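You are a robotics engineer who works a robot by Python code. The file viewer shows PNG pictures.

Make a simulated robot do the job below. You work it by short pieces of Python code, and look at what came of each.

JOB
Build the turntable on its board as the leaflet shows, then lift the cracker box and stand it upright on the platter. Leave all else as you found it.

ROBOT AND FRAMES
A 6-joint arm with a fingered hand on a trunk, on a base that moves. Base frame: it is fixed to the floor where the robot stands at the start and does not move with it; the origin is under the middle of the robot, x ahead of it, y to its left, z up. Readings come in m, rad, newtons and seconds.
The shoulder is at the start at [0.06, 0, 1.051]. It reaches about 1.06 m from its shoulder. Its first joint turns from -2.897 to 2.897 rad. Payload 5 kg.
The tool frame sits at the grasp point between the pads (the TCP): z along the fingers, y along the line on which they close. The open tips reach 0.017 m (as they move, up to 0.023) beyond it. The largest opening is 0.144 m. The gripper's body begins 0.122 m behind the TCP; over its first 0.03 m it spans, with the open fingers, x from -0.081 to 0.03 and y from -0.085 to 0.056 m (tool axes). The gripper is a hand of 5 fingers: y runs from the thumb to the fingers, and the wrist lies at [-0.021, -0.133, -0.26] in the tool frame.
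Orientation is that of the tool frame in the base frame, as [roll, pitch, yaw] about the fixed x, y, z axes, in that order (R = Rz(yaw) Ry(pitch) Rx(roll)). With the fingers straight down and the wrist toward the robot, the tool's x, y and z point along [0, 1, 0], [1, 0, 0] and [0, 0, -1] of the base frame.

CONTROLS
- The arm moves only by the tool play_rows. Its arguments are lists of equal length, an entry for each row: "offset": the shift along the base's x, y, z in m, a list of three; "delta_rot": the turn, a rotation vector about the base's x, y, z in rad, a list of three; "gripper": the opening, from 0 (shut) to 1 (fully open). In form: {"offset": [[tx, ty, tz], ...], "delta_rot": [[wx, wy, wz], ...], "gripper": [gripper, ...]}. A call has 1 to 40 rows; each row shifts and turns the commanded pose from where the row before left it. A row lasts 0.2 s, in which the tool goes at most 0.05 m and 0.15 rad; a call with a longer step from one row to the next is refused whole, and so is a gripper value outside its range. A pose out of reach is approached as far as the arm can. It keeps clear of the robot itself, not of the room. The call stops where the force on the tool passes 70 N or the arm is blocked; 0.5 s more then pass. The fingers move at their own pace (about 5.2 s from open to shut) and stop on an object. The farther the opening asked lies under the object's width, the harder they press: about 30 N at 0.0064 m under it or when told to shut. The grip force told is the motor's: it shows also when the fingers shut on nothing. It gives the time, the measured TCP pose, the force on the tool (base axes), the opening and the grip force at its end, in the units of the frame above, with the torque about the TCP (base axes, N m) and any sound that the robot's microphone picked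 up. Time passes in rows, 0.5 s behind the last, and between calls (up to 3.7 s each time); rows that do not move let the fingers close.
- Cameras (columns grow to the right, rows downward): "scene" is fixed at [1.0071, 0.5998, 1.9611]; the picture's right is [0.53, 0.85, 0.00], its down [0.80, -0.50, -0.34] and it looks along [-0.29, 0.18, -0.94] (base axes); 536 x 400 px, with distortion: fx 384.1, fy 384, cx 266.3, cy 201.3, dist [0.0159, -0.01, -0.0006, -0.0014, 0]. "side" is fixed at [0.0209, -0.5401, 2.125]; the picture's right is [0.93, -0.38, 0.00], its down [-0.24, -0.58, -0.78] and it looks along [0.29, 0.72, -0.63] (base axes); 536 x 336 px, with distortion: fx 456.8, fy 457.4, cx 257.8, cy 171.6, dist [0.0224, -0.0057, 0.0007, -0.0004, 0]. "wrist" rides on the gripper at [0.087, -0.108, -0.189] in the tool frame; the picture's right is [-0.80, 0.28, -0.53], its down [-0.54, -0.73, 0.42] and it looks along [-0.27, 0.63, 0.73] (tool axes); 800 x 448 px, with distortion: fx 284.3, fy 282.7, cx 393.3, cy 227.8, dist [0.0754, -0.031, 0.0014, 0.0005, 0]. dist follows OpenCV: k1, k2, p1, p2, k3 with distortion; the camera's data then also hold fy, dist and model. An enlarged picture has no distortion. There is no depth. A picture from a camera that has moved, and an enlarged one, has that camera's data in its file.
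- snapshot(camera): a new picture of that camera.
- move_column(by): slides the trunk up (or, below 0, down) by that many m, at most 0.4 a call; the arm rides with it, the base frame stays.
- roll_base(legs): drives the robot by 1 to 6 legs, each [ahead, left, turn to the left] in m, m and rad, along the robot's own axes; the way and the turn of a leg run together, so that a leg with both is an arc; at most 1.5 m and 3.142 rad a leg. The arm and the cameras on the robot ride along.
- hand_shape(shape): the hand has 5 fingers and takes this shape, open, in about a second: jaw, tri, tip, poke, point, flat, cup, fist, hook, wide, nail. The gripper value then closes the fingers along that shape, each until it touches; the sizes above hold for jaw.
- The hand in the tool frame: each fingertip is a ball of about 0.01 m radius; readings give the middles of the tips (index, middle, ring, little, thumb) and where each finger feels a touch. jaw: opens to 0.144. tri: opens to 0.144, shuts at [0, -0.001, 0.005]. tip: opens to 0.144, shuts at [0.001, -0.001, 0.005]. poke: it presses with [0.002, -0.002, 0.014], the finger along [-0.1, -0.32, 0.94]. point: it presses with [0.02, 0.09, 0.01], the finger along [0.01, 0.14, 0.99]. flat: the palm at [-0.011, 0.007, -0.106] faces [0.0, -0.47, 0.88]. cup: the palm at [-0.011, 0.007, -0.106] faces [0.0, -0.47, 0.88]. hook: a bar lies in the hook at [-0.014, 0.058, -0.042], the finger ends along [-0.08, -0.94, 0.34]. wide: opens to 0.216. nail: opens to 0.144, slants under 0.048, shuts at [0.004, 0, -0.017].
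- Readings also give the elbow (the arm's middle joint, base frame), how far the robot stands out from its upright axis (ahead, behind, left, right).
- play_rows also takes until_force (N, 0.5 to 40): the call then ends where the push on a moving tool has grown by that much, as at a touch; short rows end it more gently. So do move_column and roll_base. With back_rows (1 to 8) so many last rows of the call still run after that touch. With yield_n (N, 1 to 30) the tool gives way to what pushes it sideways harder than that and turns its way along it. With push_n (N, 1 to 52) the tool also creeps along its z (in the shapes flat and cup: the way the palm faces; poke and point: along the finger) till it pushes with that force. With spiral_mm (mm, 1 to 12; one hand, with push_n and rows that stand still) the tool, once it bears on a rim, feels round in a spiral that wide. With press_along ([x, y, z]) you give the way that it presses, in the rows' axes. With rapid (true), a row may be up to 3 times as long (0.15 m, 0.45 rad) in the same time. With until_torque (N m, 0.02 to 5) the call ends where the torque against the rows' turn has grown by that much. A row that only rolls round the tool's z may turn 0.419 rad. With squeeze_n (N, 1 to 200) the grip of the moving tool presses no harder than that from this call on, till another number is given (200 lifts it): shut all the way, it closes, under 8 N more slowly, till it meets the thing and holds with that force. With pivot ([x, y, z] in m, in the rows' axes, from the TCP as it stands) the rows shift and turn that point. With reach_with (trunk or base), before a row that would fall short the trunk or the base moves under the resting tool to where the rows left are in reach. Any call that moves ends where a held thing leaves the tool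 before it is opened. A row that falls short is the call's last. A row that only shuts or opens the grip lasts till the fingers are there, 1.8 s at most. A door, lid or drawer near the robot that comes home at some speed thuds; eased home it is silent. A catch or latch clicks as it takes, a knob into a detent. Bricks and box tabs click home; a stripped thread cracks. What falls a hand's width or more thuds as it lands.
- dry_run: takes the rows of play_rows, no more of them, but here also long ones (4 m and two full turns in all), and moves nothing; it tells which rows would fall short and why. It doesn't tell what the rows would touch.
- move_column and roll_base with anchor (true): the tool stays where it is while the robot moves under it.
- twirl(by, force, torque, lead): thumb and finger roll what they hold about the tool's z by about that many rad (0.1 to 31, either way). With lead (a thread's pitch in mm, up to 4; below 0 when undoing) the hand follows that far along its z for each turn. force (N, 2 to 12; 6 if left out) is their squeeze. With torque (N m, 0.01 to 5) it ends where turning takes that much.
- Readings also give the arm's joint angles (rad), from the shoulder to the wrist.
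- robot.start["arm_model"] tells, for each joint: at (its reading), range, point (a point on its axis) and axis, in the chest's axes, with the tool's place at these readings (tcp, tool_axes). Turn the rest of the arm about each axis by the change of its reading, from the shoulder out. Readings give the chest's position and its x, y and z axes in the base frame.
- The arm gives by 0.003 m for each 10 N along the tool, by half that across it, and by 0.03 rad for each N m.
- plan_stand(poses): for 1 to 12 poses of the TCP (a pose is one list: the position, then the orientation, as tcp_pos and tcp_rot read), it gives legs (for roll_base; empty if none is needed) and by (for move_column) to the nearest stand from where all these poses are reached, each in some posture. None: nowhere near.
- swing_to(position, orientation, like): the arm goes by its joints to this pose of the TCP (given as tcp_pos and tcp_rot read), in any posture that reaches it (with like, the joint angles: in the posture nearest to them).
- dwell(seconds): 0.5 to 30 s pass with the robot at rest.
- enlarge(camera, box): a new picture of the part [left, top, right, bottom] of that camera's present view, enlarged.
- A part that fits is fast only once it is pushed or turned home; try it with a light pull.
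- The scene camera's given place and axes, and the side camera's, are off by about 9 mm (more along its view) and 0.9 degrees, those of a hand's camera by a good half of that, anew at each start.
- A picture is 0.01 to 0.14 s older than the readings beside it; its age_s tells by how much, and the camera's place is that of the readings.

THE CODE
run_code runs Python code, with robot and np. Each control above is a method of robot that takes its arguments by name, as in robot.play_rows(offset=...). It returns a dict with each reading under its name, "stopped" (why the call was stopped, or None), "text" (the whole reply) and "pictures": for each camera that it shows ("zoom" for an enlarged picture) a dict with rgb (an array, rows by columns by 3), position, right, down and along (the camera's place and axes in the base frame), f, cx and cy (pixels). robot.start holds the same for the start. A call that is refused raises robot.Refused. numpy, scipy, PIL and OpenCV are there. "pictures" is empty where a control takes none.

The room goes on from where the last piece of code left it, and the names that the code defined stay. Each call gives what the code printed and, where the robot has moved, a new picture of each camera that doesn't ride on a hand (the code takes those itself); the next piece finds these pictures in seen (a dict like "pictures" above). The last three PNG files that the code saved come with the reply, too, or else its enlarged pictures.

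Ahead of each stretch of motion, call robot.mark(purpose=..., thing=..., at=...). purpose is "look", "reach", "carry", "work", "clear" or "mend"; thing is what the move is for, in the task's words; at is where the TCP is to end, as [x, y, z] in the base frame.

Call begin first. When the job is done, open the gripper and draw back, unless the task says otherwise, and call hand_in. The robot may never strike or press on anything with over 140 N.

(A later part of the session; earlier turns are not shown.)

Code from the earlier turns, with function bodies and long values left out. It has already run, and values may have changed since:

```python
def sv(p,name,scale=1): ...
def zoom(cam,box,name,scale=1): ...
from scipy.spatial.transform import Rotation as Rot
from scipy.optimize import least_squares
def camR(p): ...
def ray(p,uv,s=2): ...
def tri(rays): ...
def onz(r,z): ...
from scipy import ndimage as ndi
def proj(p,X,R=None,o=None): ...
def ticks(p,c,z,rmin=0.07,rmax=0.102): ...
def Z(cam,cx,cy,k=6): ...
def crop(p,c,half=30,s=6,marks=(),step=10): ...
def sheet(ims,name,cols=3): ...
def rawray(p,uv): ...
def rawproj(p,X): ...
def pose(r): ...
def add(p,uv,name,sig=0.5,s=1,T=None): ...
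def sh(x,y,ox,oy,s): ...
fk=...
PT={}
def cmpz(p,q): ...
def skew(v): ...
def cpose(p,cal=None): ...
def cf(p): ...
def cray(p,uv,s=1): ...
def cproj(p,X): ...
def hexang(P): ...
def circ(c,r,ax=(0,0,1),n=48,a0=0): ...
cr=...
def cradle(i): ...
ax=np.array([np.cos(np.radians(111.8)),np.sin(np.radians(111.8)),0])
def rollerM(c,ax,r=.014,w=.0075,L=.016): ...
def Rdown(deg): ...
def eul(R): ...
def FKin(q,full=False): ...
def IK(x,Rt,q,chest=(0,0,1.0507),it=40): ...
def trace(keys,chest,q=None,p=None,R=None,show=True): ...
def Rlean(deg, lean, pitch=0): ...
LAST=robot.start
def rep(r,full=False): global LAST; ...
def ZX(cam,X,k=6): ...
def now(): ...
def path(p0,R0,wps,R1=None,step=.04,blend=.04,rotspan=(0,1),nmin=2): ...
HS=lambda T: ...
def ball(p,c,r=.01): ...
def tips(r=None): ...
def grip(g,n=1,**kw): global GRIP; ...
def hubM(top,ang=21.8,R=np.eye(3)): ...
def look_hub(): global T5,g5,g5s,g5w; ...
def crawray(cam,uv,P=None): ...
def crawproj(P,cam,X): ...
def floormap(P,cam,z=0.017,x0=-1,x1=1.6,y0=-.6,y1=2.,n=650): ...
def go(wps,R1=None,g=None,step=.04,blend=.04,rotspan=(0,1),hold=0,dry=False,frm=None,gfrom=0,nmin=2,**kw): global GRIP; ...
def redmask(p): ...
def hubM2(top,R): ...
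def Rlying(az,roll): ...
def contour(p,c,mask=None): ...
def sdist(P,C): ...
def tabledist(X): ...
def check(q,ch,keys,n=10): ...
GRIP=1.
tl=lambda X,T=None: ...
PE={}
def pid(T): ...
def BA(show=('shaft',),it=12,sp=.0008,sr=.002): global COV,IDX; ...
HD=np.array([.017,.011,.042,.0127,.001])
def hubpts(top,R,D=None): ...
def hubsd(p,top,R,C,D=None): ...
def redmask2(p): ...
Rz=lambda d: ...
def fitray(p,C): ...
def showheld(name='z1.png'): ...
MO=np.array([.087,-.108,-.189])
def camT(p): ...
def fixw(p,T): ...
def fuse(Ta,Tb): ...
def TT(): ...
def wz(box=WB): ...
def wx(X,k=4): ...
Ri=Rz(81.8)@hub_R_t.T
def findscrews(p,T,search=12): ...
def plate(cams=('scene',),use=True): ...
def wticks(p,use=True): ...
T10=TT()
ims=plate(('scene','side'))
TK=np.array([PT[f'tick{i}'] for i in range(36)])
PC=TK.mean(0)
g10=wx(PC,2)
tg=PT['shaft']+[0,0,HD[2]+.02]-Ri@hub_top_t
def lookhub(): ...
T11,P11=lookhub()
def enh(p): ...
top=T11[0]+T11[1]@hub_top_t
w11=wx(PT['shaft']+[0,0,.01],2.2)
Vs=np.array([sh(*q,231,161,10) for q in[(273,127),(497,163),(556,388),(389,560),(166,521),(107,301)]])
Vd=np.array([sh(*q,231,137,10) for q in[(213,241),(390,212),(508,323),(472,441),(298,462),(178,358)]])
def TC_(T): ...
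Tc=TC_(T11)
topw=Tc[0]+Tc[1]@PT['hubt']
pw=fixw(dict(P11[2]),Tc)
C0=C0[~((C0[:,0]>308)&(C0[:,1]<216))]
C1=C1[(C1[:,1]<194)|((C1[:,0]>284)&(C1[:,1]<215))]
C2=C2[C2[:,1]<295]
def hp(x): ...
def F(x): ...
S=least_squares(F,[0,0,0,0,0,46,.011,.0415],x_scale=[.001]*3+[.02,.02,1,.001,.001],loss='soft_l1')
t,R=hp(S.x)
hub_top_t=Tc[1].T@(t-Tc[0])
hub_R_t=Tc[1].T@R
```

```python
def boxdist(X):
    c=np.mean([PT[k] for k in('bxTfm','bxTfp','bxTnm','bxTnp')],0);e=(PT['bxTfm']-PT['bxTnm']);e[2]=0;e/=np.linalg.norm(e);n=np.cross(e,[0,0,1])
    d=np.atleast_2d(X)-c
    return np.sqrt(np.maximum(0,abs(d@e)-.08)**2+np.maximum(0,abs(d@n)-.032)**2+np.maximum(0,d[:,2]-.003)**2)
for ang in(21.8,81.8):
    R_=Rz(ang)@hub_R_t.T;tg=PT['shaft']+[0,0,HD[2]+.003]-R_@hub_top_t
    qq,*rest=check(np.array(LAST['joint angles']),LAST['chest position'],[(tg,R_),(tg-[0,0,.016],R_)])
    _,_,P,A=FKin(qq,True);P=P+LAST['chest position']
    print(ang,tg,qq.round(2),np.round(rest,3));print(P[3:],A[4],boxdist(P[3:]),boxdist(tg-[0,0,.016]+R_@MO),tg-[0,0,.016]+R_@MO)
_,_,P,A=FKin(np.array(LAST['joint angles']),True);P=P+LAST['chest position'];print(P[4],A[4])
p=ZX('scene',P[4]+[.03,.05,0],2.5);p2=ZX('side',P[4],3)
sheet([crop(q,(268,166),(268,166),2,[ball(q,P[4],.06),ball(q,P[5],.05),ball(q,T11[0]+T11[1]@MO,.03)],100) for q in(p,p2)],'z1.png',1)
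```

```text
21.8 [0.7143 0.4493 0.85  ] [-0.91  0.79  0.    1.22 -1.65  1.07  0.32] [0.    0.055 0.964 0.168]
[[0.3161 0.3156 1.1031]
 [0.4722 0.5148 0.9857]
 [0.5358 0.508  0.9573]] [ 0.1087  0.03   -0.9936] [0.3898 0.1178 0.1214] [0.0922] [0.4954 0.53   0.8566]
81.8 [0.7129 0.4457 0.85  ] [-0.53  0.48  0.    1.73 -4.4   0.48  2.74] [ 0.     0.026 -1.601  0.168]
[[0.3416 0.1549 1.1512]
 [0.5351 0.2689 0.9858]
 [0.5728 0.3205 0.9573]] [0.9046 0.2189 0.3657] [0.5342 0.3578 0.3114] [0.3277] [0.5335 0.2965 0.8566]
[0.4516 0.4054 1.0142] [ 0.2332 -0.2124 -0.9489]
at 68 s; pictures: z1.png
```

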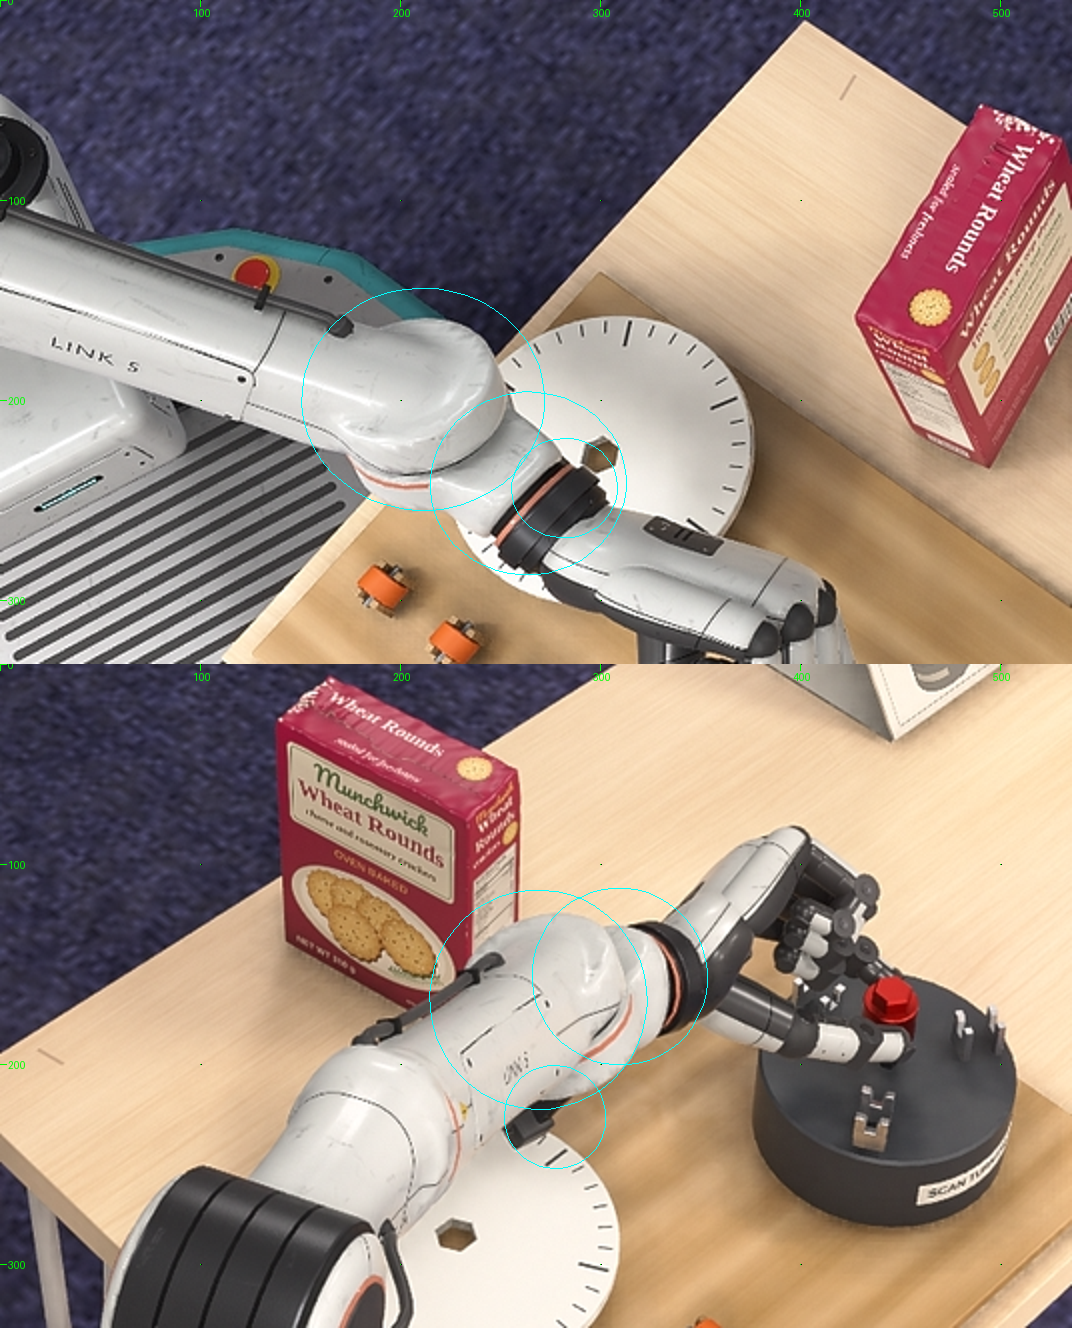

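```python
Ri=Rz(21.8)@hub_R_t.T;tg=PT['shaft']+[0,0,HD[2]+.003]-Ri@hub_top_t
robot.mark(purpose='carry',thing='red hub',at=(tg-[0,0,.016]).tolist())
go([tg],Ri,frm=Tc,nmin=7)
T12,P12=lookhub()
def edgefit(ps,model,x0,scale,prior,search=4,its=4,thr=6):
    """model(x,p) -> 3D points, 3D tangents ; snaps to the nearest strong colour edge"""
    x=np.array(x0,float)
    G=[ndi.gaussian_filter(np.asarray(p['rgb']).astype(float),(.6,.6,0)) for p in ps]
    for it in range(its):
        TG=[]
        for p,g in zip(ps,G):
            X,D=model(x,p);u=cproj(p,X);t=cproj(p,X+D*1e-4)-u;t/=np.linalg.norm(t,axis=1)[:,None];n=np.c_[-t[:,1],t[:,0]]
            sr=max(1.5,search/(1+it))*(2 if p['cam']=='wrist' else 1);s=np.arange(-sr,sr+.01,.1)
            f=lambda o:np.stack([ndi.map_coordinates(g[...,c],(u[:,None]+n[:,None]*(s[None,:,None]+o))[...,::-1].transpose(2,0,1),order=3,mode='nearest') for c in range(3)],-1)
            m=np.linalg.norm(f(.5)-f(-.5),axis=2);j=m.argmax(1);ok=(m.max(1)>thr)&(j>0)&(j<len(s)-1)
            TG.append((u+n*s[j][:,None],n,ok))
        def F(y): return np.concatenate([((cproj(p,model(y,p)[0])-a)*n).sum(1)[ok]*(.5 if p['cam']=='wrist' else 1) for p,(a,n,ok) in zip(ps,TG)]+[(y-x0)/prior])
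        S=least_squares(F,x,x_scale=scale,loss='cauchy',f_scale=.5);x=S.x
    print('edgefit n',[int(t[2].sum()) for t in TG],'med',np.median(np.abs(S.fun)).round(2))
    return x
```

```text
t 70.1 stop None | p [0.7138 0.4479 0.8502] yaw 42.04 z [ 0.578  -0.627  -0.5222] | F [-0.1, -0.2, -0.7] M [-0.01, -0.02, 0.04] w 0.0295 ff 5.2
   fingertips [[-0.0005, 0.025, 0.0062], [-0.012, -0.0041, -0.0814], [-0.0366, -0.0062, -0.0911], [-0.0519, -0.0076, -0.0974], [0.0001, -0.0263, 0.0046]]
   touch [[-0.0003, 0.0169, 0.0056], None, None, None, [0.0, -0.0169, 0.0056]]
   joint angles [-0.918, 0.763, 0.0, 1.215, -1.63, 1.075, 0.286]
   joints allow a turn about the tool's z of [1.222, -1.047]
   chest position [-0.0007, -0.0072, 0.9011]
at 70 s; pictures: scene, side, z2.png, z3.png
```

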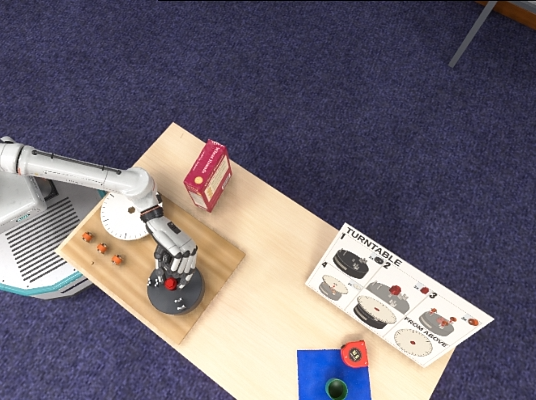

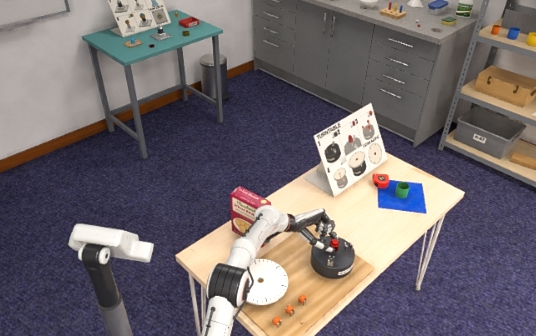

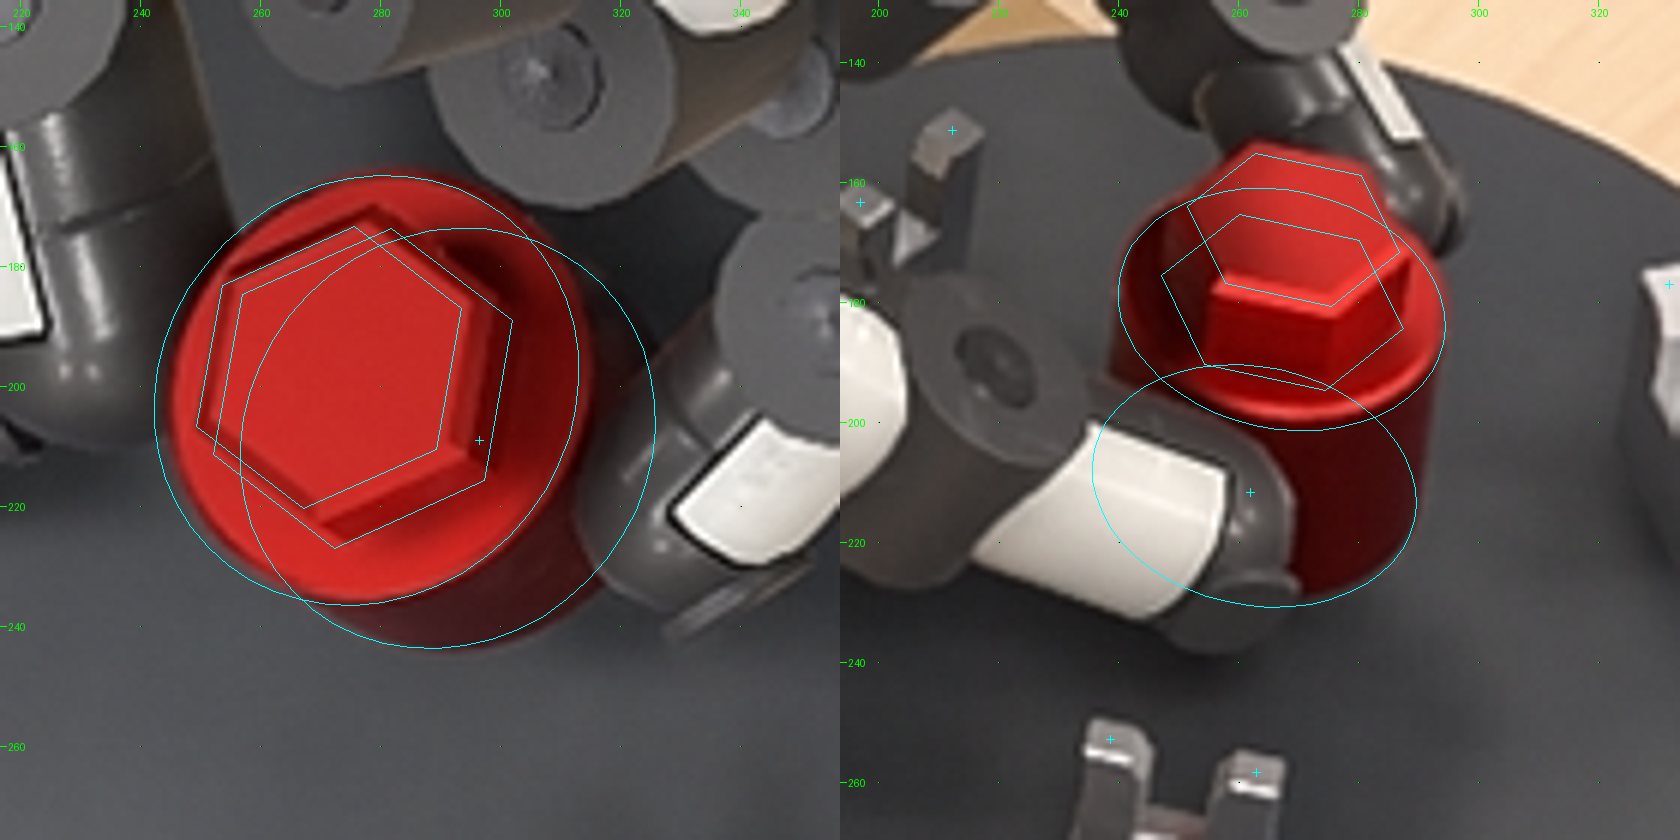

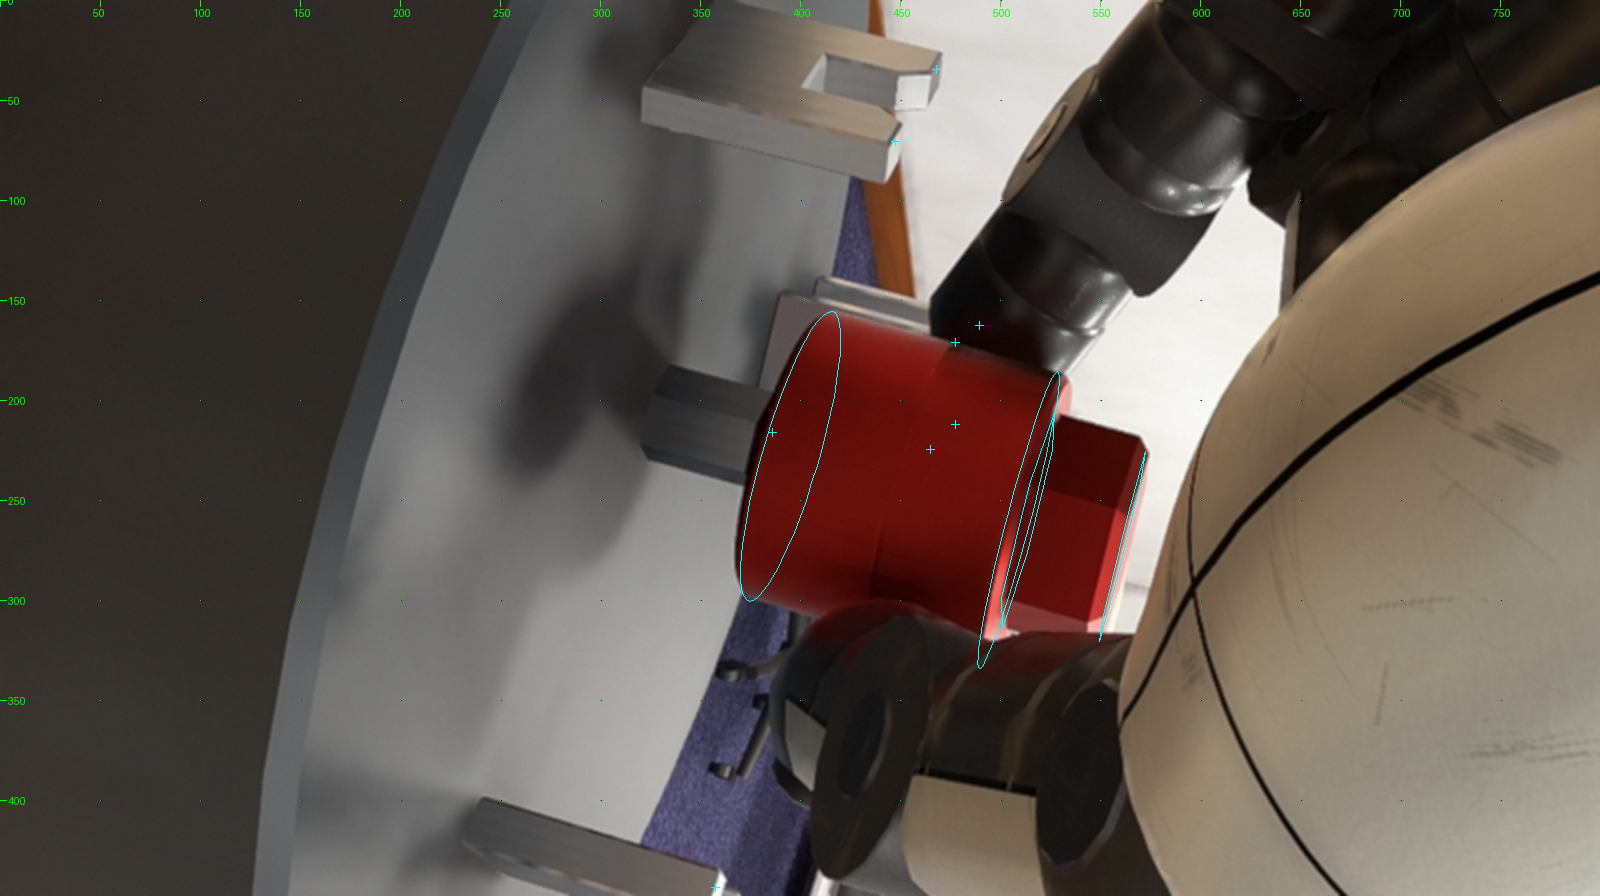

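```python
top=T12[0]+T12[1]@hub_top_t;R=T12[1]@hub_R_t
X,e=tri([cray(P12[0],cproj(P12[0],top)[0]+[1.5,-.2]),cray(P12[1],cproj(P12[1],top)[0]+[-.15,-1.4])])
print(X-top,e,'top-shaft',X-PT['shaft'],'bottom-shaft',X-R[:,2]*HD[2]-PT['shaft'],R[:,2],np.degrees(np.arctan2(R[1,0],R[0,0])))
d=X-R[:,2]*HD[2]-PT['shaft']
```

```text
[0.0003 0.0007 0.0004] 7.351287823632833e-05 top-shaft [-0.0005 -0.001   0.0428] bottom-shaft [-0.0005 -0.0009  0.0025] [ 0.     -0.0021  1.    ] 21.727369993868905
at 70 s; pictures: none, as the robot has not moved
```

```python
def rows(off,dr=None,g=None,**kw):
    global GRIP
    off=np.array(off,float);dr=np.zeros_like(off) if dr is None else np.array(dr,float)
    if g is not None: GRIP=g if np.isscalar(g) else g[-1]
    a=dict(offset=off.tolist(),delta_rot=dr.tolist(),gripper=[float(GRIP)]*len(off) if g is None or np.isscalar(g) else list(g))
    t=robot.dry_run(**a)['text']
    if not t.startswith('every row is in reach'): raise RuntimeError('not run: '+t)
    return rep(robot.play_rows(**a,**kw))
robot.mark(purpose='work',thing='red hub',at=(T12[0]-[0,0,.015]).tolist())
rows([[.0005,.001,-.001]]+[[0,0,-.002]]*8,until_force=4)
T13,P13=lookhub()
```

```text
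t 72.3 stop None | p [0.7143 0.4506 0.8335] yaw 42.17 z [ 0.5787 -0.6257 -0.5231] | F [-1.6, -0.9, 1.0] M [-0.03, 0.02, -0.02] w 0.0294 ff 5.1
   fingertips [[-0.0005, 0.025, 0.0062], [-0.012, -0.0041, -0.0814], [-0.0366, -0.0062, -0.0911], [-0.0519, -0.0076, -0.0974], [0.0001, -0.0263, 0.0046]]
   touch [[-0.0007, 0.0172, 0.0056], None, None, None, [-0.0006, -0.0171, 0.0047]]
   joint angles [-0.918, 0.784, 0.0, 1.22, -1.649, 1.066, 0.321]
   joints allow a turn about the tool's z of [1.222, -1.047]
   chest position [-0.0008, -0.0073, 0.9012]
at 72 s; pictures: scene, side, z2.png, z3.png
```

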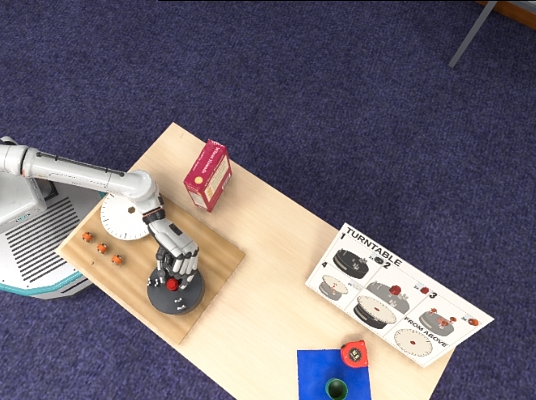

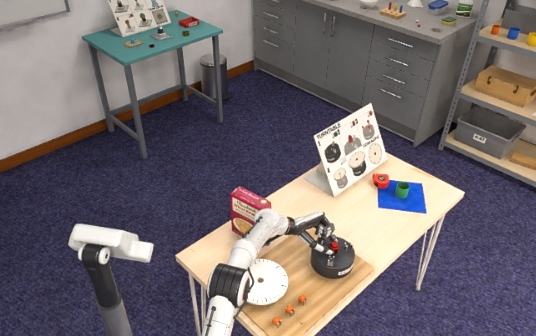

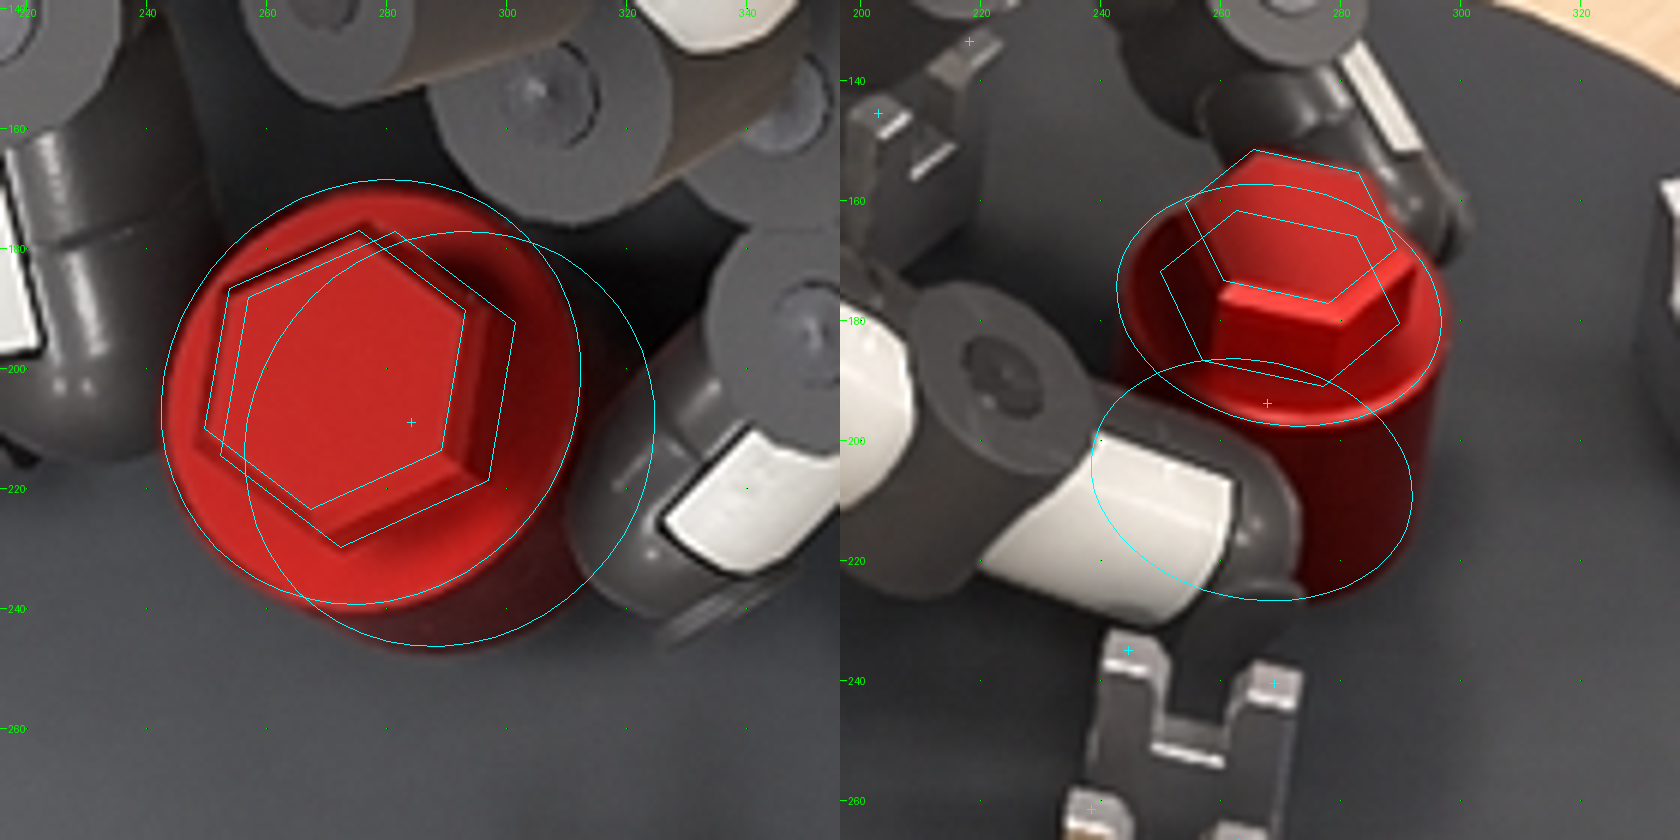

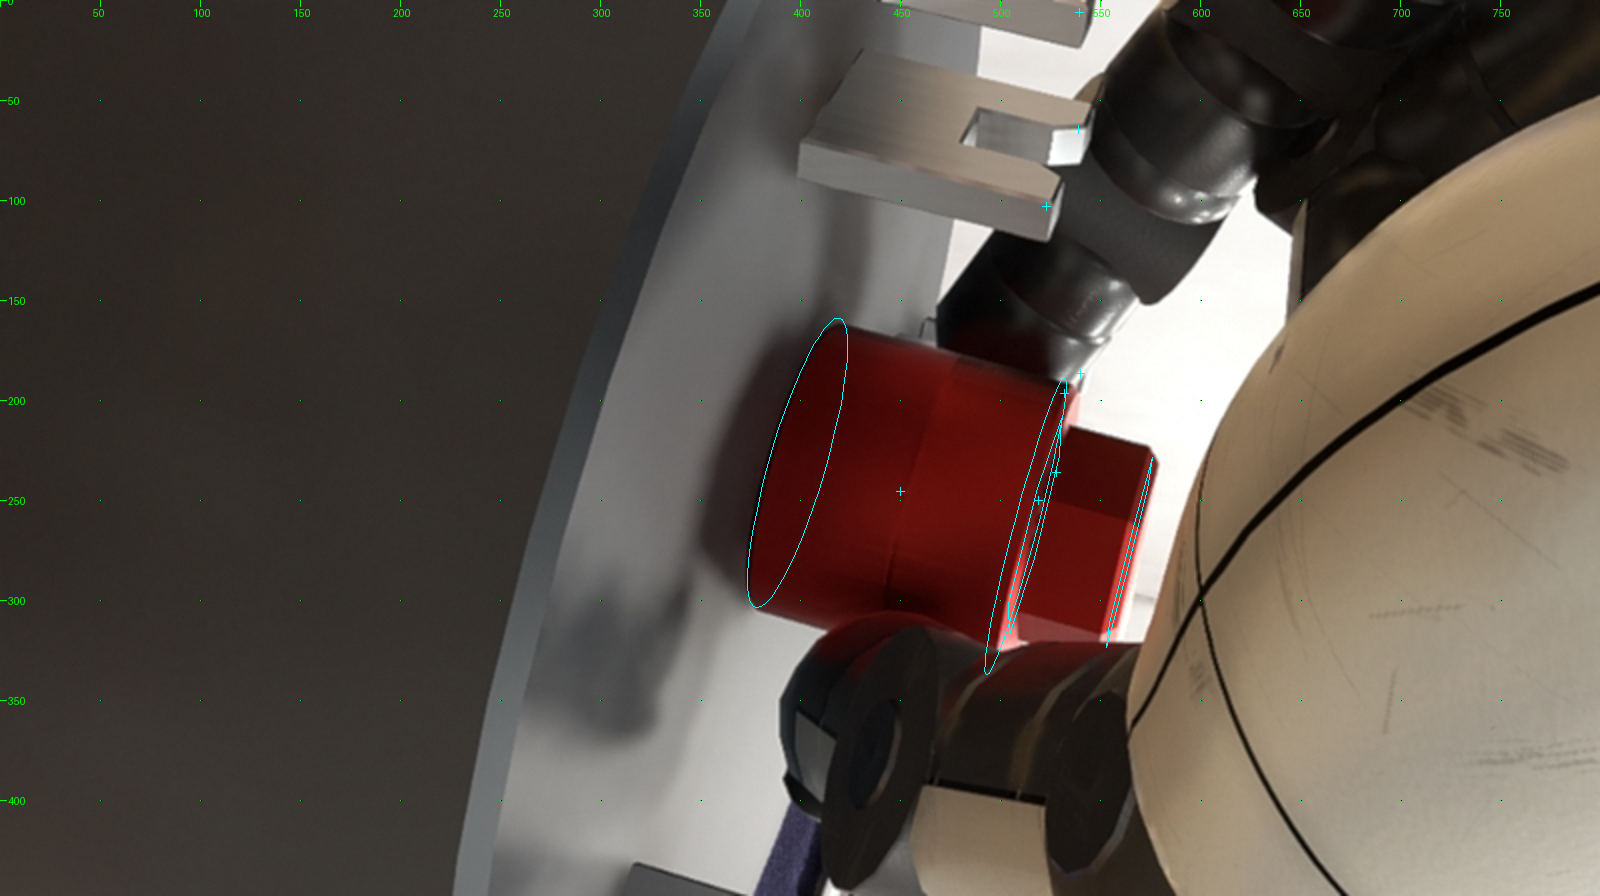

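```python
print(T13[0]+T13[1]@hub_top_t-PT['shaft'])
rows([[-.0002,-.0002,-.0008]]+[[0,0,-.0008]]*2+[[0,0,0]]*2,until_force=4)
T14,P14=lookhub()
print(T14[0]+T14[1]@hub_top_t-PT['shaft'])
```

```text
[-0.0002  0.0004  0.0271]
t 73.4 stop None | p [0.7143 0.4502 0.8323] yaw 42.23 z [ 0.5804 -0.6263 -0.5205] | F [-1.5, -0.6, 2.4] M [-0.05, 0.0, -0.05] w 0.0294 ff 4.6
   mean force [-1.66, -0.9, 3.17]
   fingertips [[-0.0005, 0.025, 0.0062], [-0.012, -0.0041, -0.0814], [-0.0366, -0.0062, -0.0911], [-0.0519, -0.0076, -0.0974], [-0.0009, -0.0261, 0.0041]]
   touch [[-0.0008, 0.0169, 0.0059], None, None, None, [-0.0009, -0.0173, 0.0049]]
   joint angles [-0.92, 0.785, 0.0, 1.22, -1.653, 1.068, 0.325]
   joints allow a turn about the tool's z of [1.222, -1.047]
   chest position [-0.0009, -0.0074, 0.9012]
[0.0001 0.0002 0.0264]
at 73 s; pictures: scene, side, z2.png, z3.png
```

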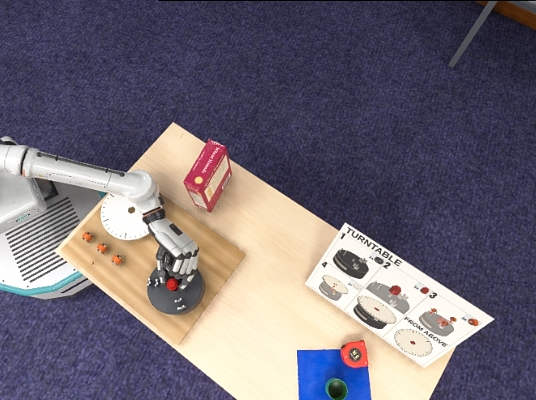

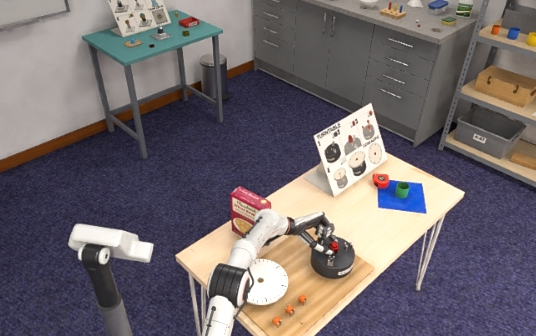

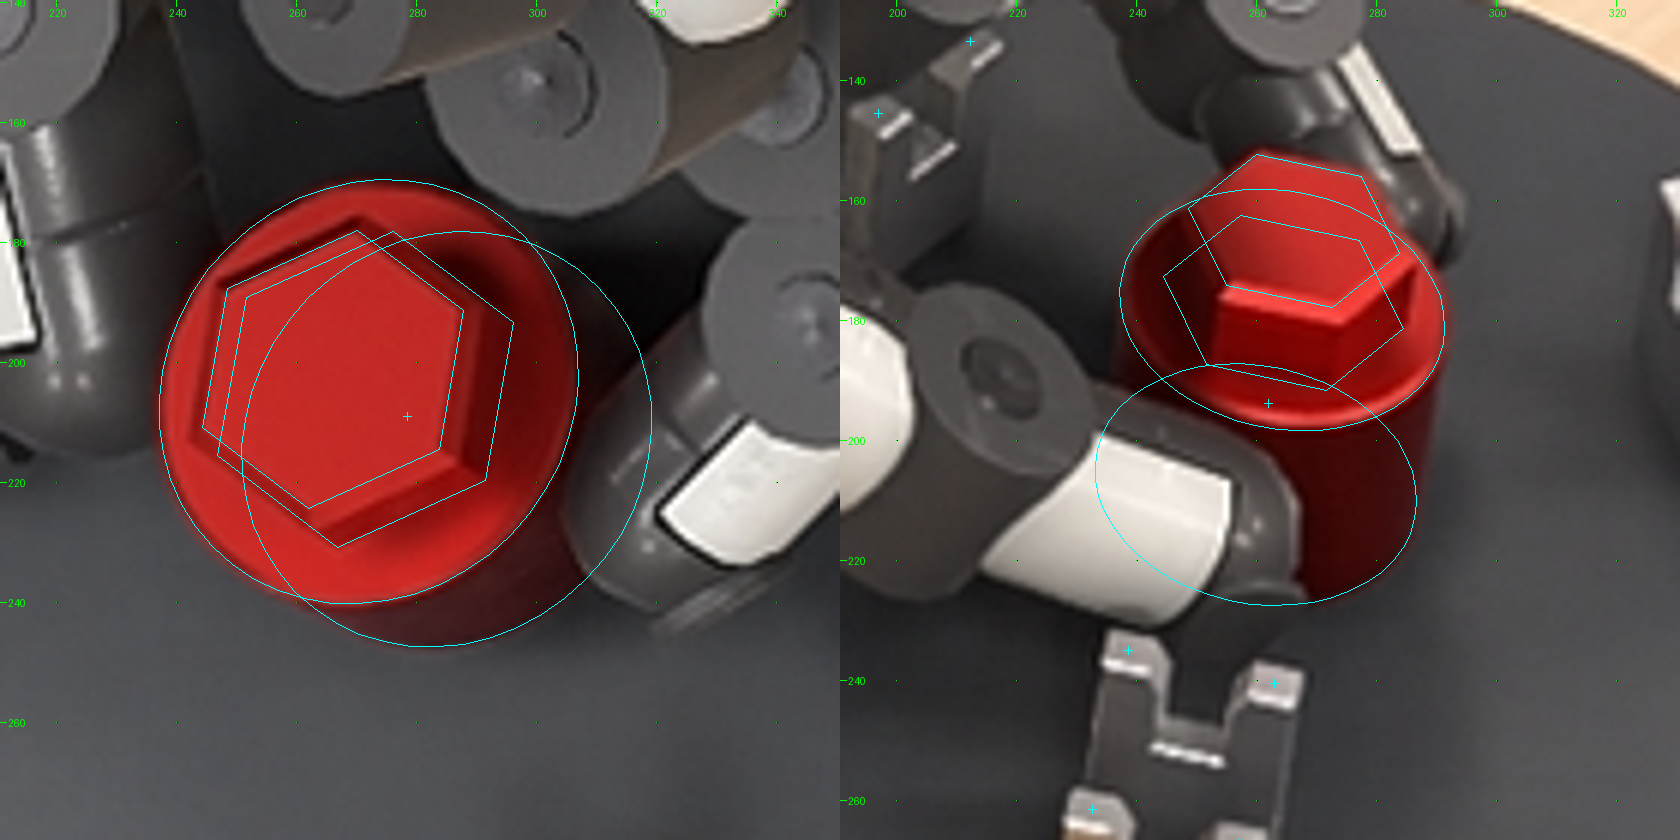

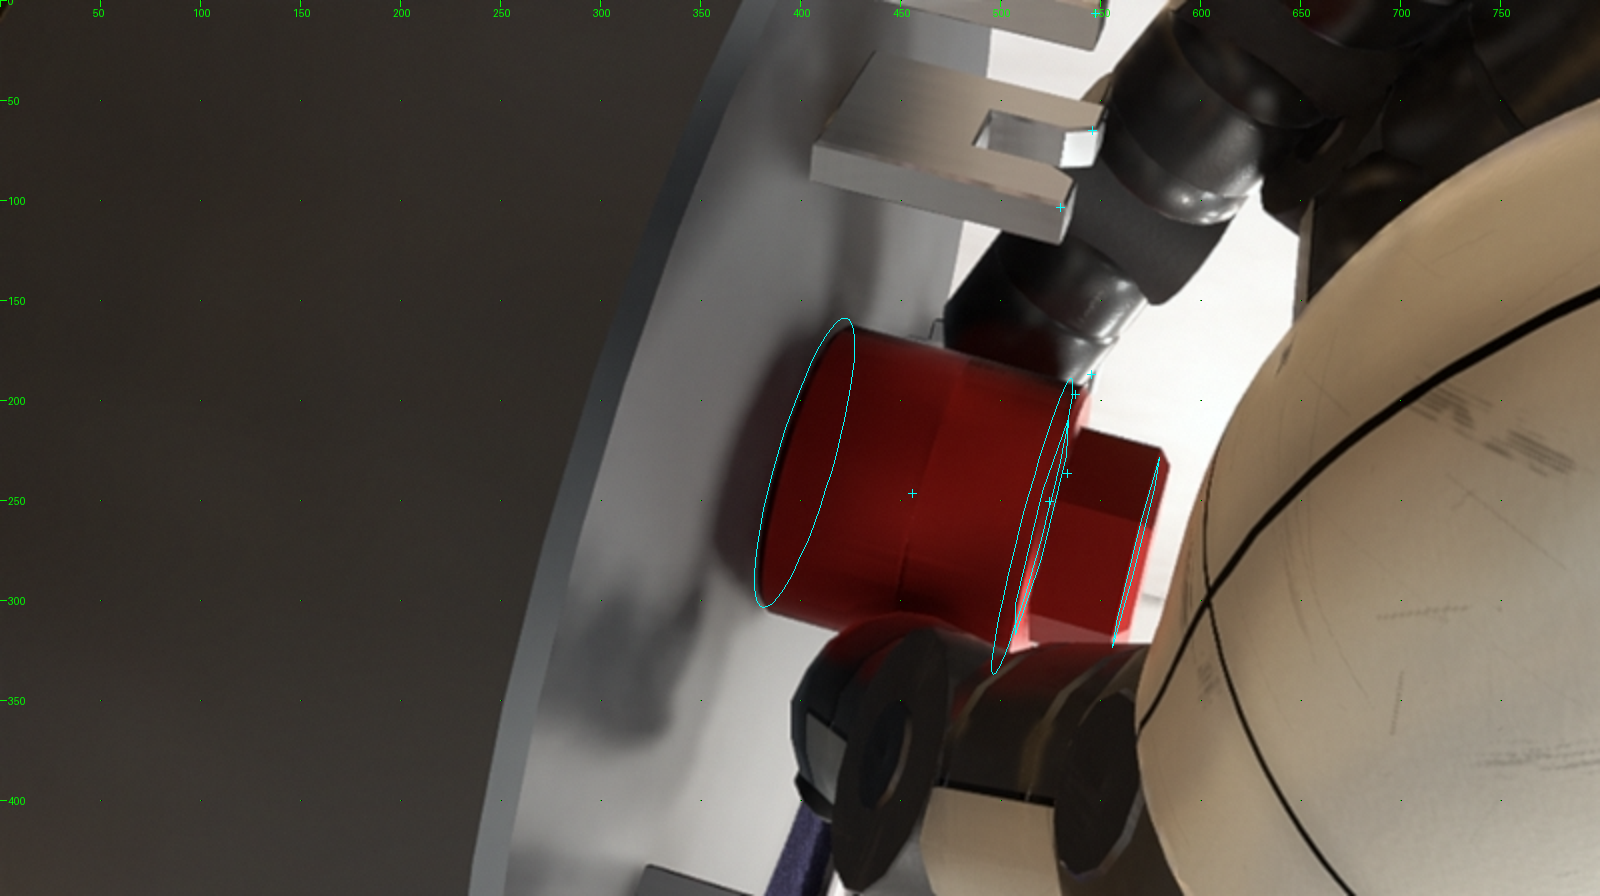

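```python
def vz(r,xy):
    o,d=r;t=((np.array(xy[:2])-o[:2])@d[:2])/(d[:2]@d[:2]);X=o+d*t;return X[2],np.linalg.norm(X[:2]-xy[:2])
p=P14[2];tdir=PT['fkAi0']-PT['fkAi1'];tdir/=np.linalg.norm(tdir);c=PT['fkAi0']+tdir*.0025
print('fork top',vz(cray(p,(1066,226),2),c),'fork foot',vz(cray(p,(811,163),2),c),PT['fkAi0'])
o=cpose(p)[1];v=o-PT['shaft'];v[2]=0;v/=np.linalg.norm(v)
print('hub foot',vz(cray(p,(778,455),2),PT['shaft']+v*.016),'hub top',vz(cray(p,(1147,558),2),PT['shaft']),'shoulder',vz(cray(p,(1053,530),2),PT['shaft']+v*.016))
print('slot floor',vz(cray(p,(981,128),2),(PT['fkAi0']+PT['fkAi1'])/2+.0025*ax))
```

```text
fork top (np.float64(0.8377375382403298), np.float64(0.00019078709648636823)) fork foot (np.float64(0.811541667833584), np.float64(0.0004236919097699678)) [0.6915 0.4888 0.8366]
hub foot (np.float64(0.8115196574085992), np.float64(5.240328963102674e-05)) hub top (np.float64(0.8523544179944204), np.float64(4.2790628839361105e-05)) shoulder (np.float64(0.8423410076557433), np.float64(0.00021862231751571955))
slot floor (np.float64(0.8261705000386669), np.float64(0.0005378487561689725))
at 73 s; pictures: none, as the robot has not moved
```

```python
robot.mark(purpose='clear',thing='red hub',at=(T14[0]+[0,0,.06]).tolist())
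rows([[-.0005,-.0003,.0015]],g=.265)
def RC(i): return cradle(i)-[0,0,.0085]
PIN=np.array([0,-.0005,.0052])
Rr=Rlean(21.8,0);tg=RC(2)-Rr@PIN;print(tg)
p=pose(LAST)[0]
W=[p+[0,0,.065],[tg[0]+.01,tg[1]+.005,.87],tg+[0,0,.03]]
print(check(np.array(LAST['joint angles']),LAST['chest position'],[(W[0],pose(LAST)[1]),(W[1],Rr),(tg,Rr)]))
assert LAST['grip_width']>.035
robot.mark(purpose='reach',thing='roller',at=tg.tolist())
go(W,Rr,.28,rotspan=(.12,.88),blend=.02,gfrom=4)
def rollerM(c,ax,r=.014,w=.007,L=.015): return [circ(c+ax*s*w,r,ax) for s in(-1,1)]+[circ(c+ax*s*L,.002,ax) for s in(-1,1)]
def lookpick(i):
    T=TT();p=wx(RC(i),3)
    crop(p,(400,224),(300,220),2,[cproj(p,m) for m in rollerM(RC(i),ax)]+[ball(p,t) for t in tips()[[0,4]]]+list(cproj(p,[PT[f'cr{i}{k}'] for k in cr[0]])),50).save('z1.png')
    sheet(plate(('scene','side')),'z2.png');print('roller in tool',tl(RC(i),T))
    return T,p
T15,p15=lookpick(2)
```

```text
t 74.1 stop None | p [0.7132 0.4489 0.8306] yaw 42.23 z [ 0.5804 -0.6263 -0.5205] | F [-0.1, -1.2, 0.5] M [0.0, 0.01, 0.04] w 0.0332 ff 0.0
   fingertips [[0.0004, 0.0268, 0.0052], [-0.012, -0.0041, -0.0814], [-0.0366, -0.0062, -0.0911], [-0.0519, -0.0076, -0.0974], [-0.0007, -0.0276, 0.0045]]
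   joint angles [-0.918, 0.784, 0.0, 1.227, -1.653, 1.065, 0.328]
   joints allow a turn about the tool's z of [1.222, -1.047]
   chest position [-0.0007, -0.0072, 0.9011]
[0.5338 0.3252 0.7676]
(array([-0.6388,  0.161 ,  0.    ,  2.059 , -0.5958,  0.3823,  0.5863]), np.float64(7.841476161702703e-06), np.float64(0.04454704152432633), np.float64(0.506676795511352), np.float64(0.14249877304538827))
Traceback (most recent call last):
  File "code60", line 10, in <module>
    assert LAST['grip_width']>.035
           ^^^^^^^^^^^^^^^^^^^^^^^
AssertionError
at 74 s; pictures: scene, side
```

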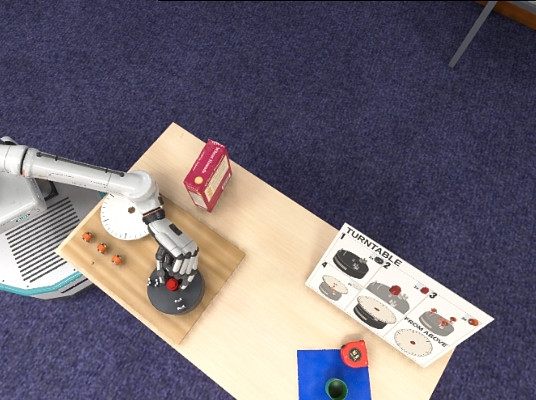

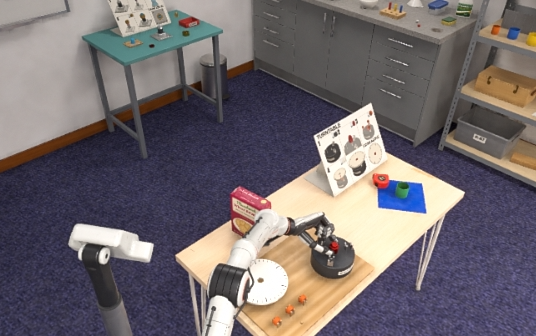

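```python
p=wz();sv(p,'z1.png',1.5)
```

```text
at 74 s; pictures: z1.png
```

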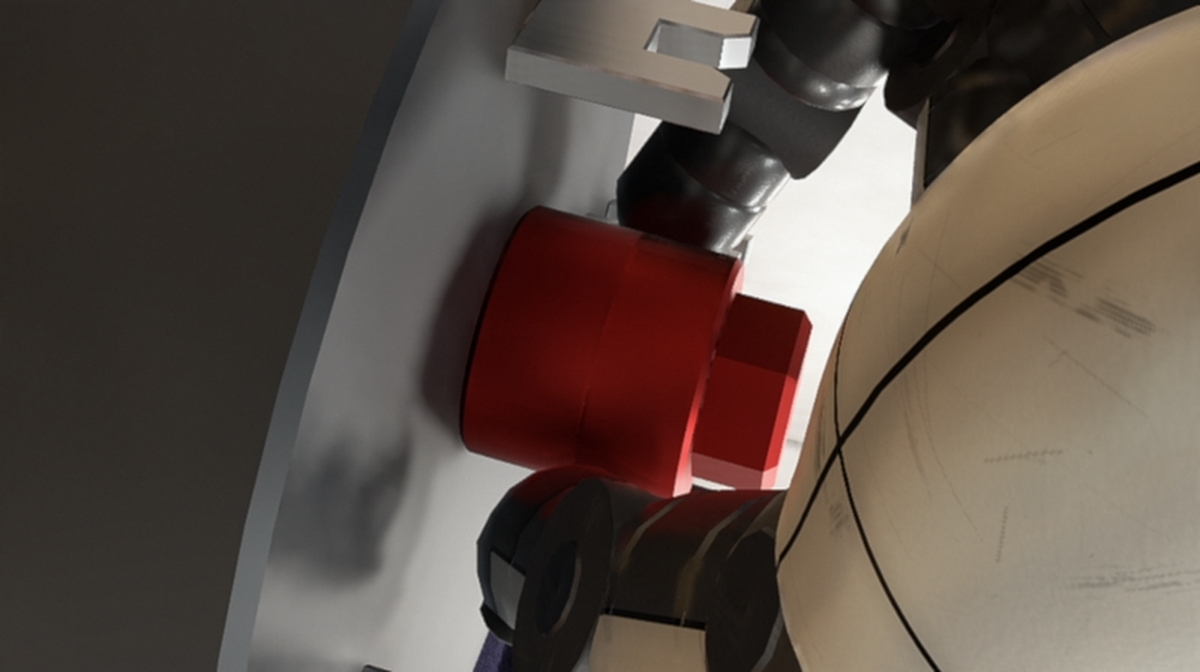

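```python
grip(.315,1)
assert LAST['grip_width']>.037
robot.mark(purpose='reach',thing='roller',at=tg.tolist())
p=pose(LAST)[0];W=[p+[0,0,.065],[tg[0]+.01,tg[1]+.005,.87],tg+[0,0,.03]]
go(W,Rr,rotspan=(.12,.88),blend=.02)
def rollerM(c,ax,r=.014,w=.007,L=.015): return [circ(c+ax*s*w,r,ax) for s in(-1,1)]+[circ(c+ax*s*L,.002,ax) for s in(-1,1)]
def lookpick(i):
    T=TT();p=wx(RC(i),3)
    crop(p,(400,224),(300,220),2,[cproj(p,m) for m in rollerM(RC(i),ax)]+[ball(p,t) for t in tips()[[0,4]]]+list(cproj(p,[PT[f'cr{i}{k}'] for k in cr[0]])),50).save('z1.png')
    sheet(plate(('scene','side')),'z2.png');print('roller in tool',tl(RC(i),T))
    return T,p
T15,p15=lookpick(2)
HT=PT['shaft']+[0,0,.0268]
hb=[ZX(c,HT) for c in('scene','side')]
sheet([crop(p,cproj(p,HT-[0,0,.02])[0],60,5,[cproj(p,m) for m in hubM2(HT,Rz(21.8))],50) for p in hb],'z3.png')
```

```text
t 75.0 stop None | p [0.7133 0.4487 0.831 ] yaw 42.05 z [ 0.5775 -0.6268 -0.5231] | F [1.2, 0.6, 0.7] M [-0.02, 0.0, 0.03] w 0.0458 ff 0.1
   mean force [0.1, 0.25, -0.05]
   fingertips [[0.0005, 0.032, 0.0062], [-0.0122, -0.0054, -0.0687], [-0.0358, -0.0103, -0.0785], [-0.0523, -0.012, -0.088], [-0.0002, -0.0338, 0.0038]]
   joint angles [-0.918, 0.782, 0.0, 1.225, -1.653, 1.065, 0.328]
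   joints allow a turn about the tool's z of [1.222, -1.047]
   chest position [-0.0007, -0.0072, 0.9011]
t 78.6 stop None | p [0.5341 0.3262 0.7997] yaw 21.67 z [ 0.0017 -0.0058 -1.    ] | F [-0.1, -0.3, -0.6] M [-0.01, -0.01, 0.03] w 0.0456 ff 0.0
   fingertips [[0.0005, 0.032, 0.0062], [-0.0123, -0.0059, -0.0677], [-0.0358, -0.0103, -0.0785], [-0.0523, -0.012, -0.088], [-0.0002, -0.0338, 0.0038]]
   joint angles [-0.654, 0.115, 0.0, 2.021, -0.531, 0.471, 0.468]
   joints allow a turn about the tool's z of [3.665, 0.0]
   chest position [-0.0011, -0.008, 0.9012]
scene plate off [-0.32  1.3 ] spread 0.28 True
side plate off [1.12 0.43] spread 1.05 True
roller in tool [-0.0006 -0.0005  0.0373]
at 79 s; pictures: scene, side, z1.png, z2.png, z3.png
```

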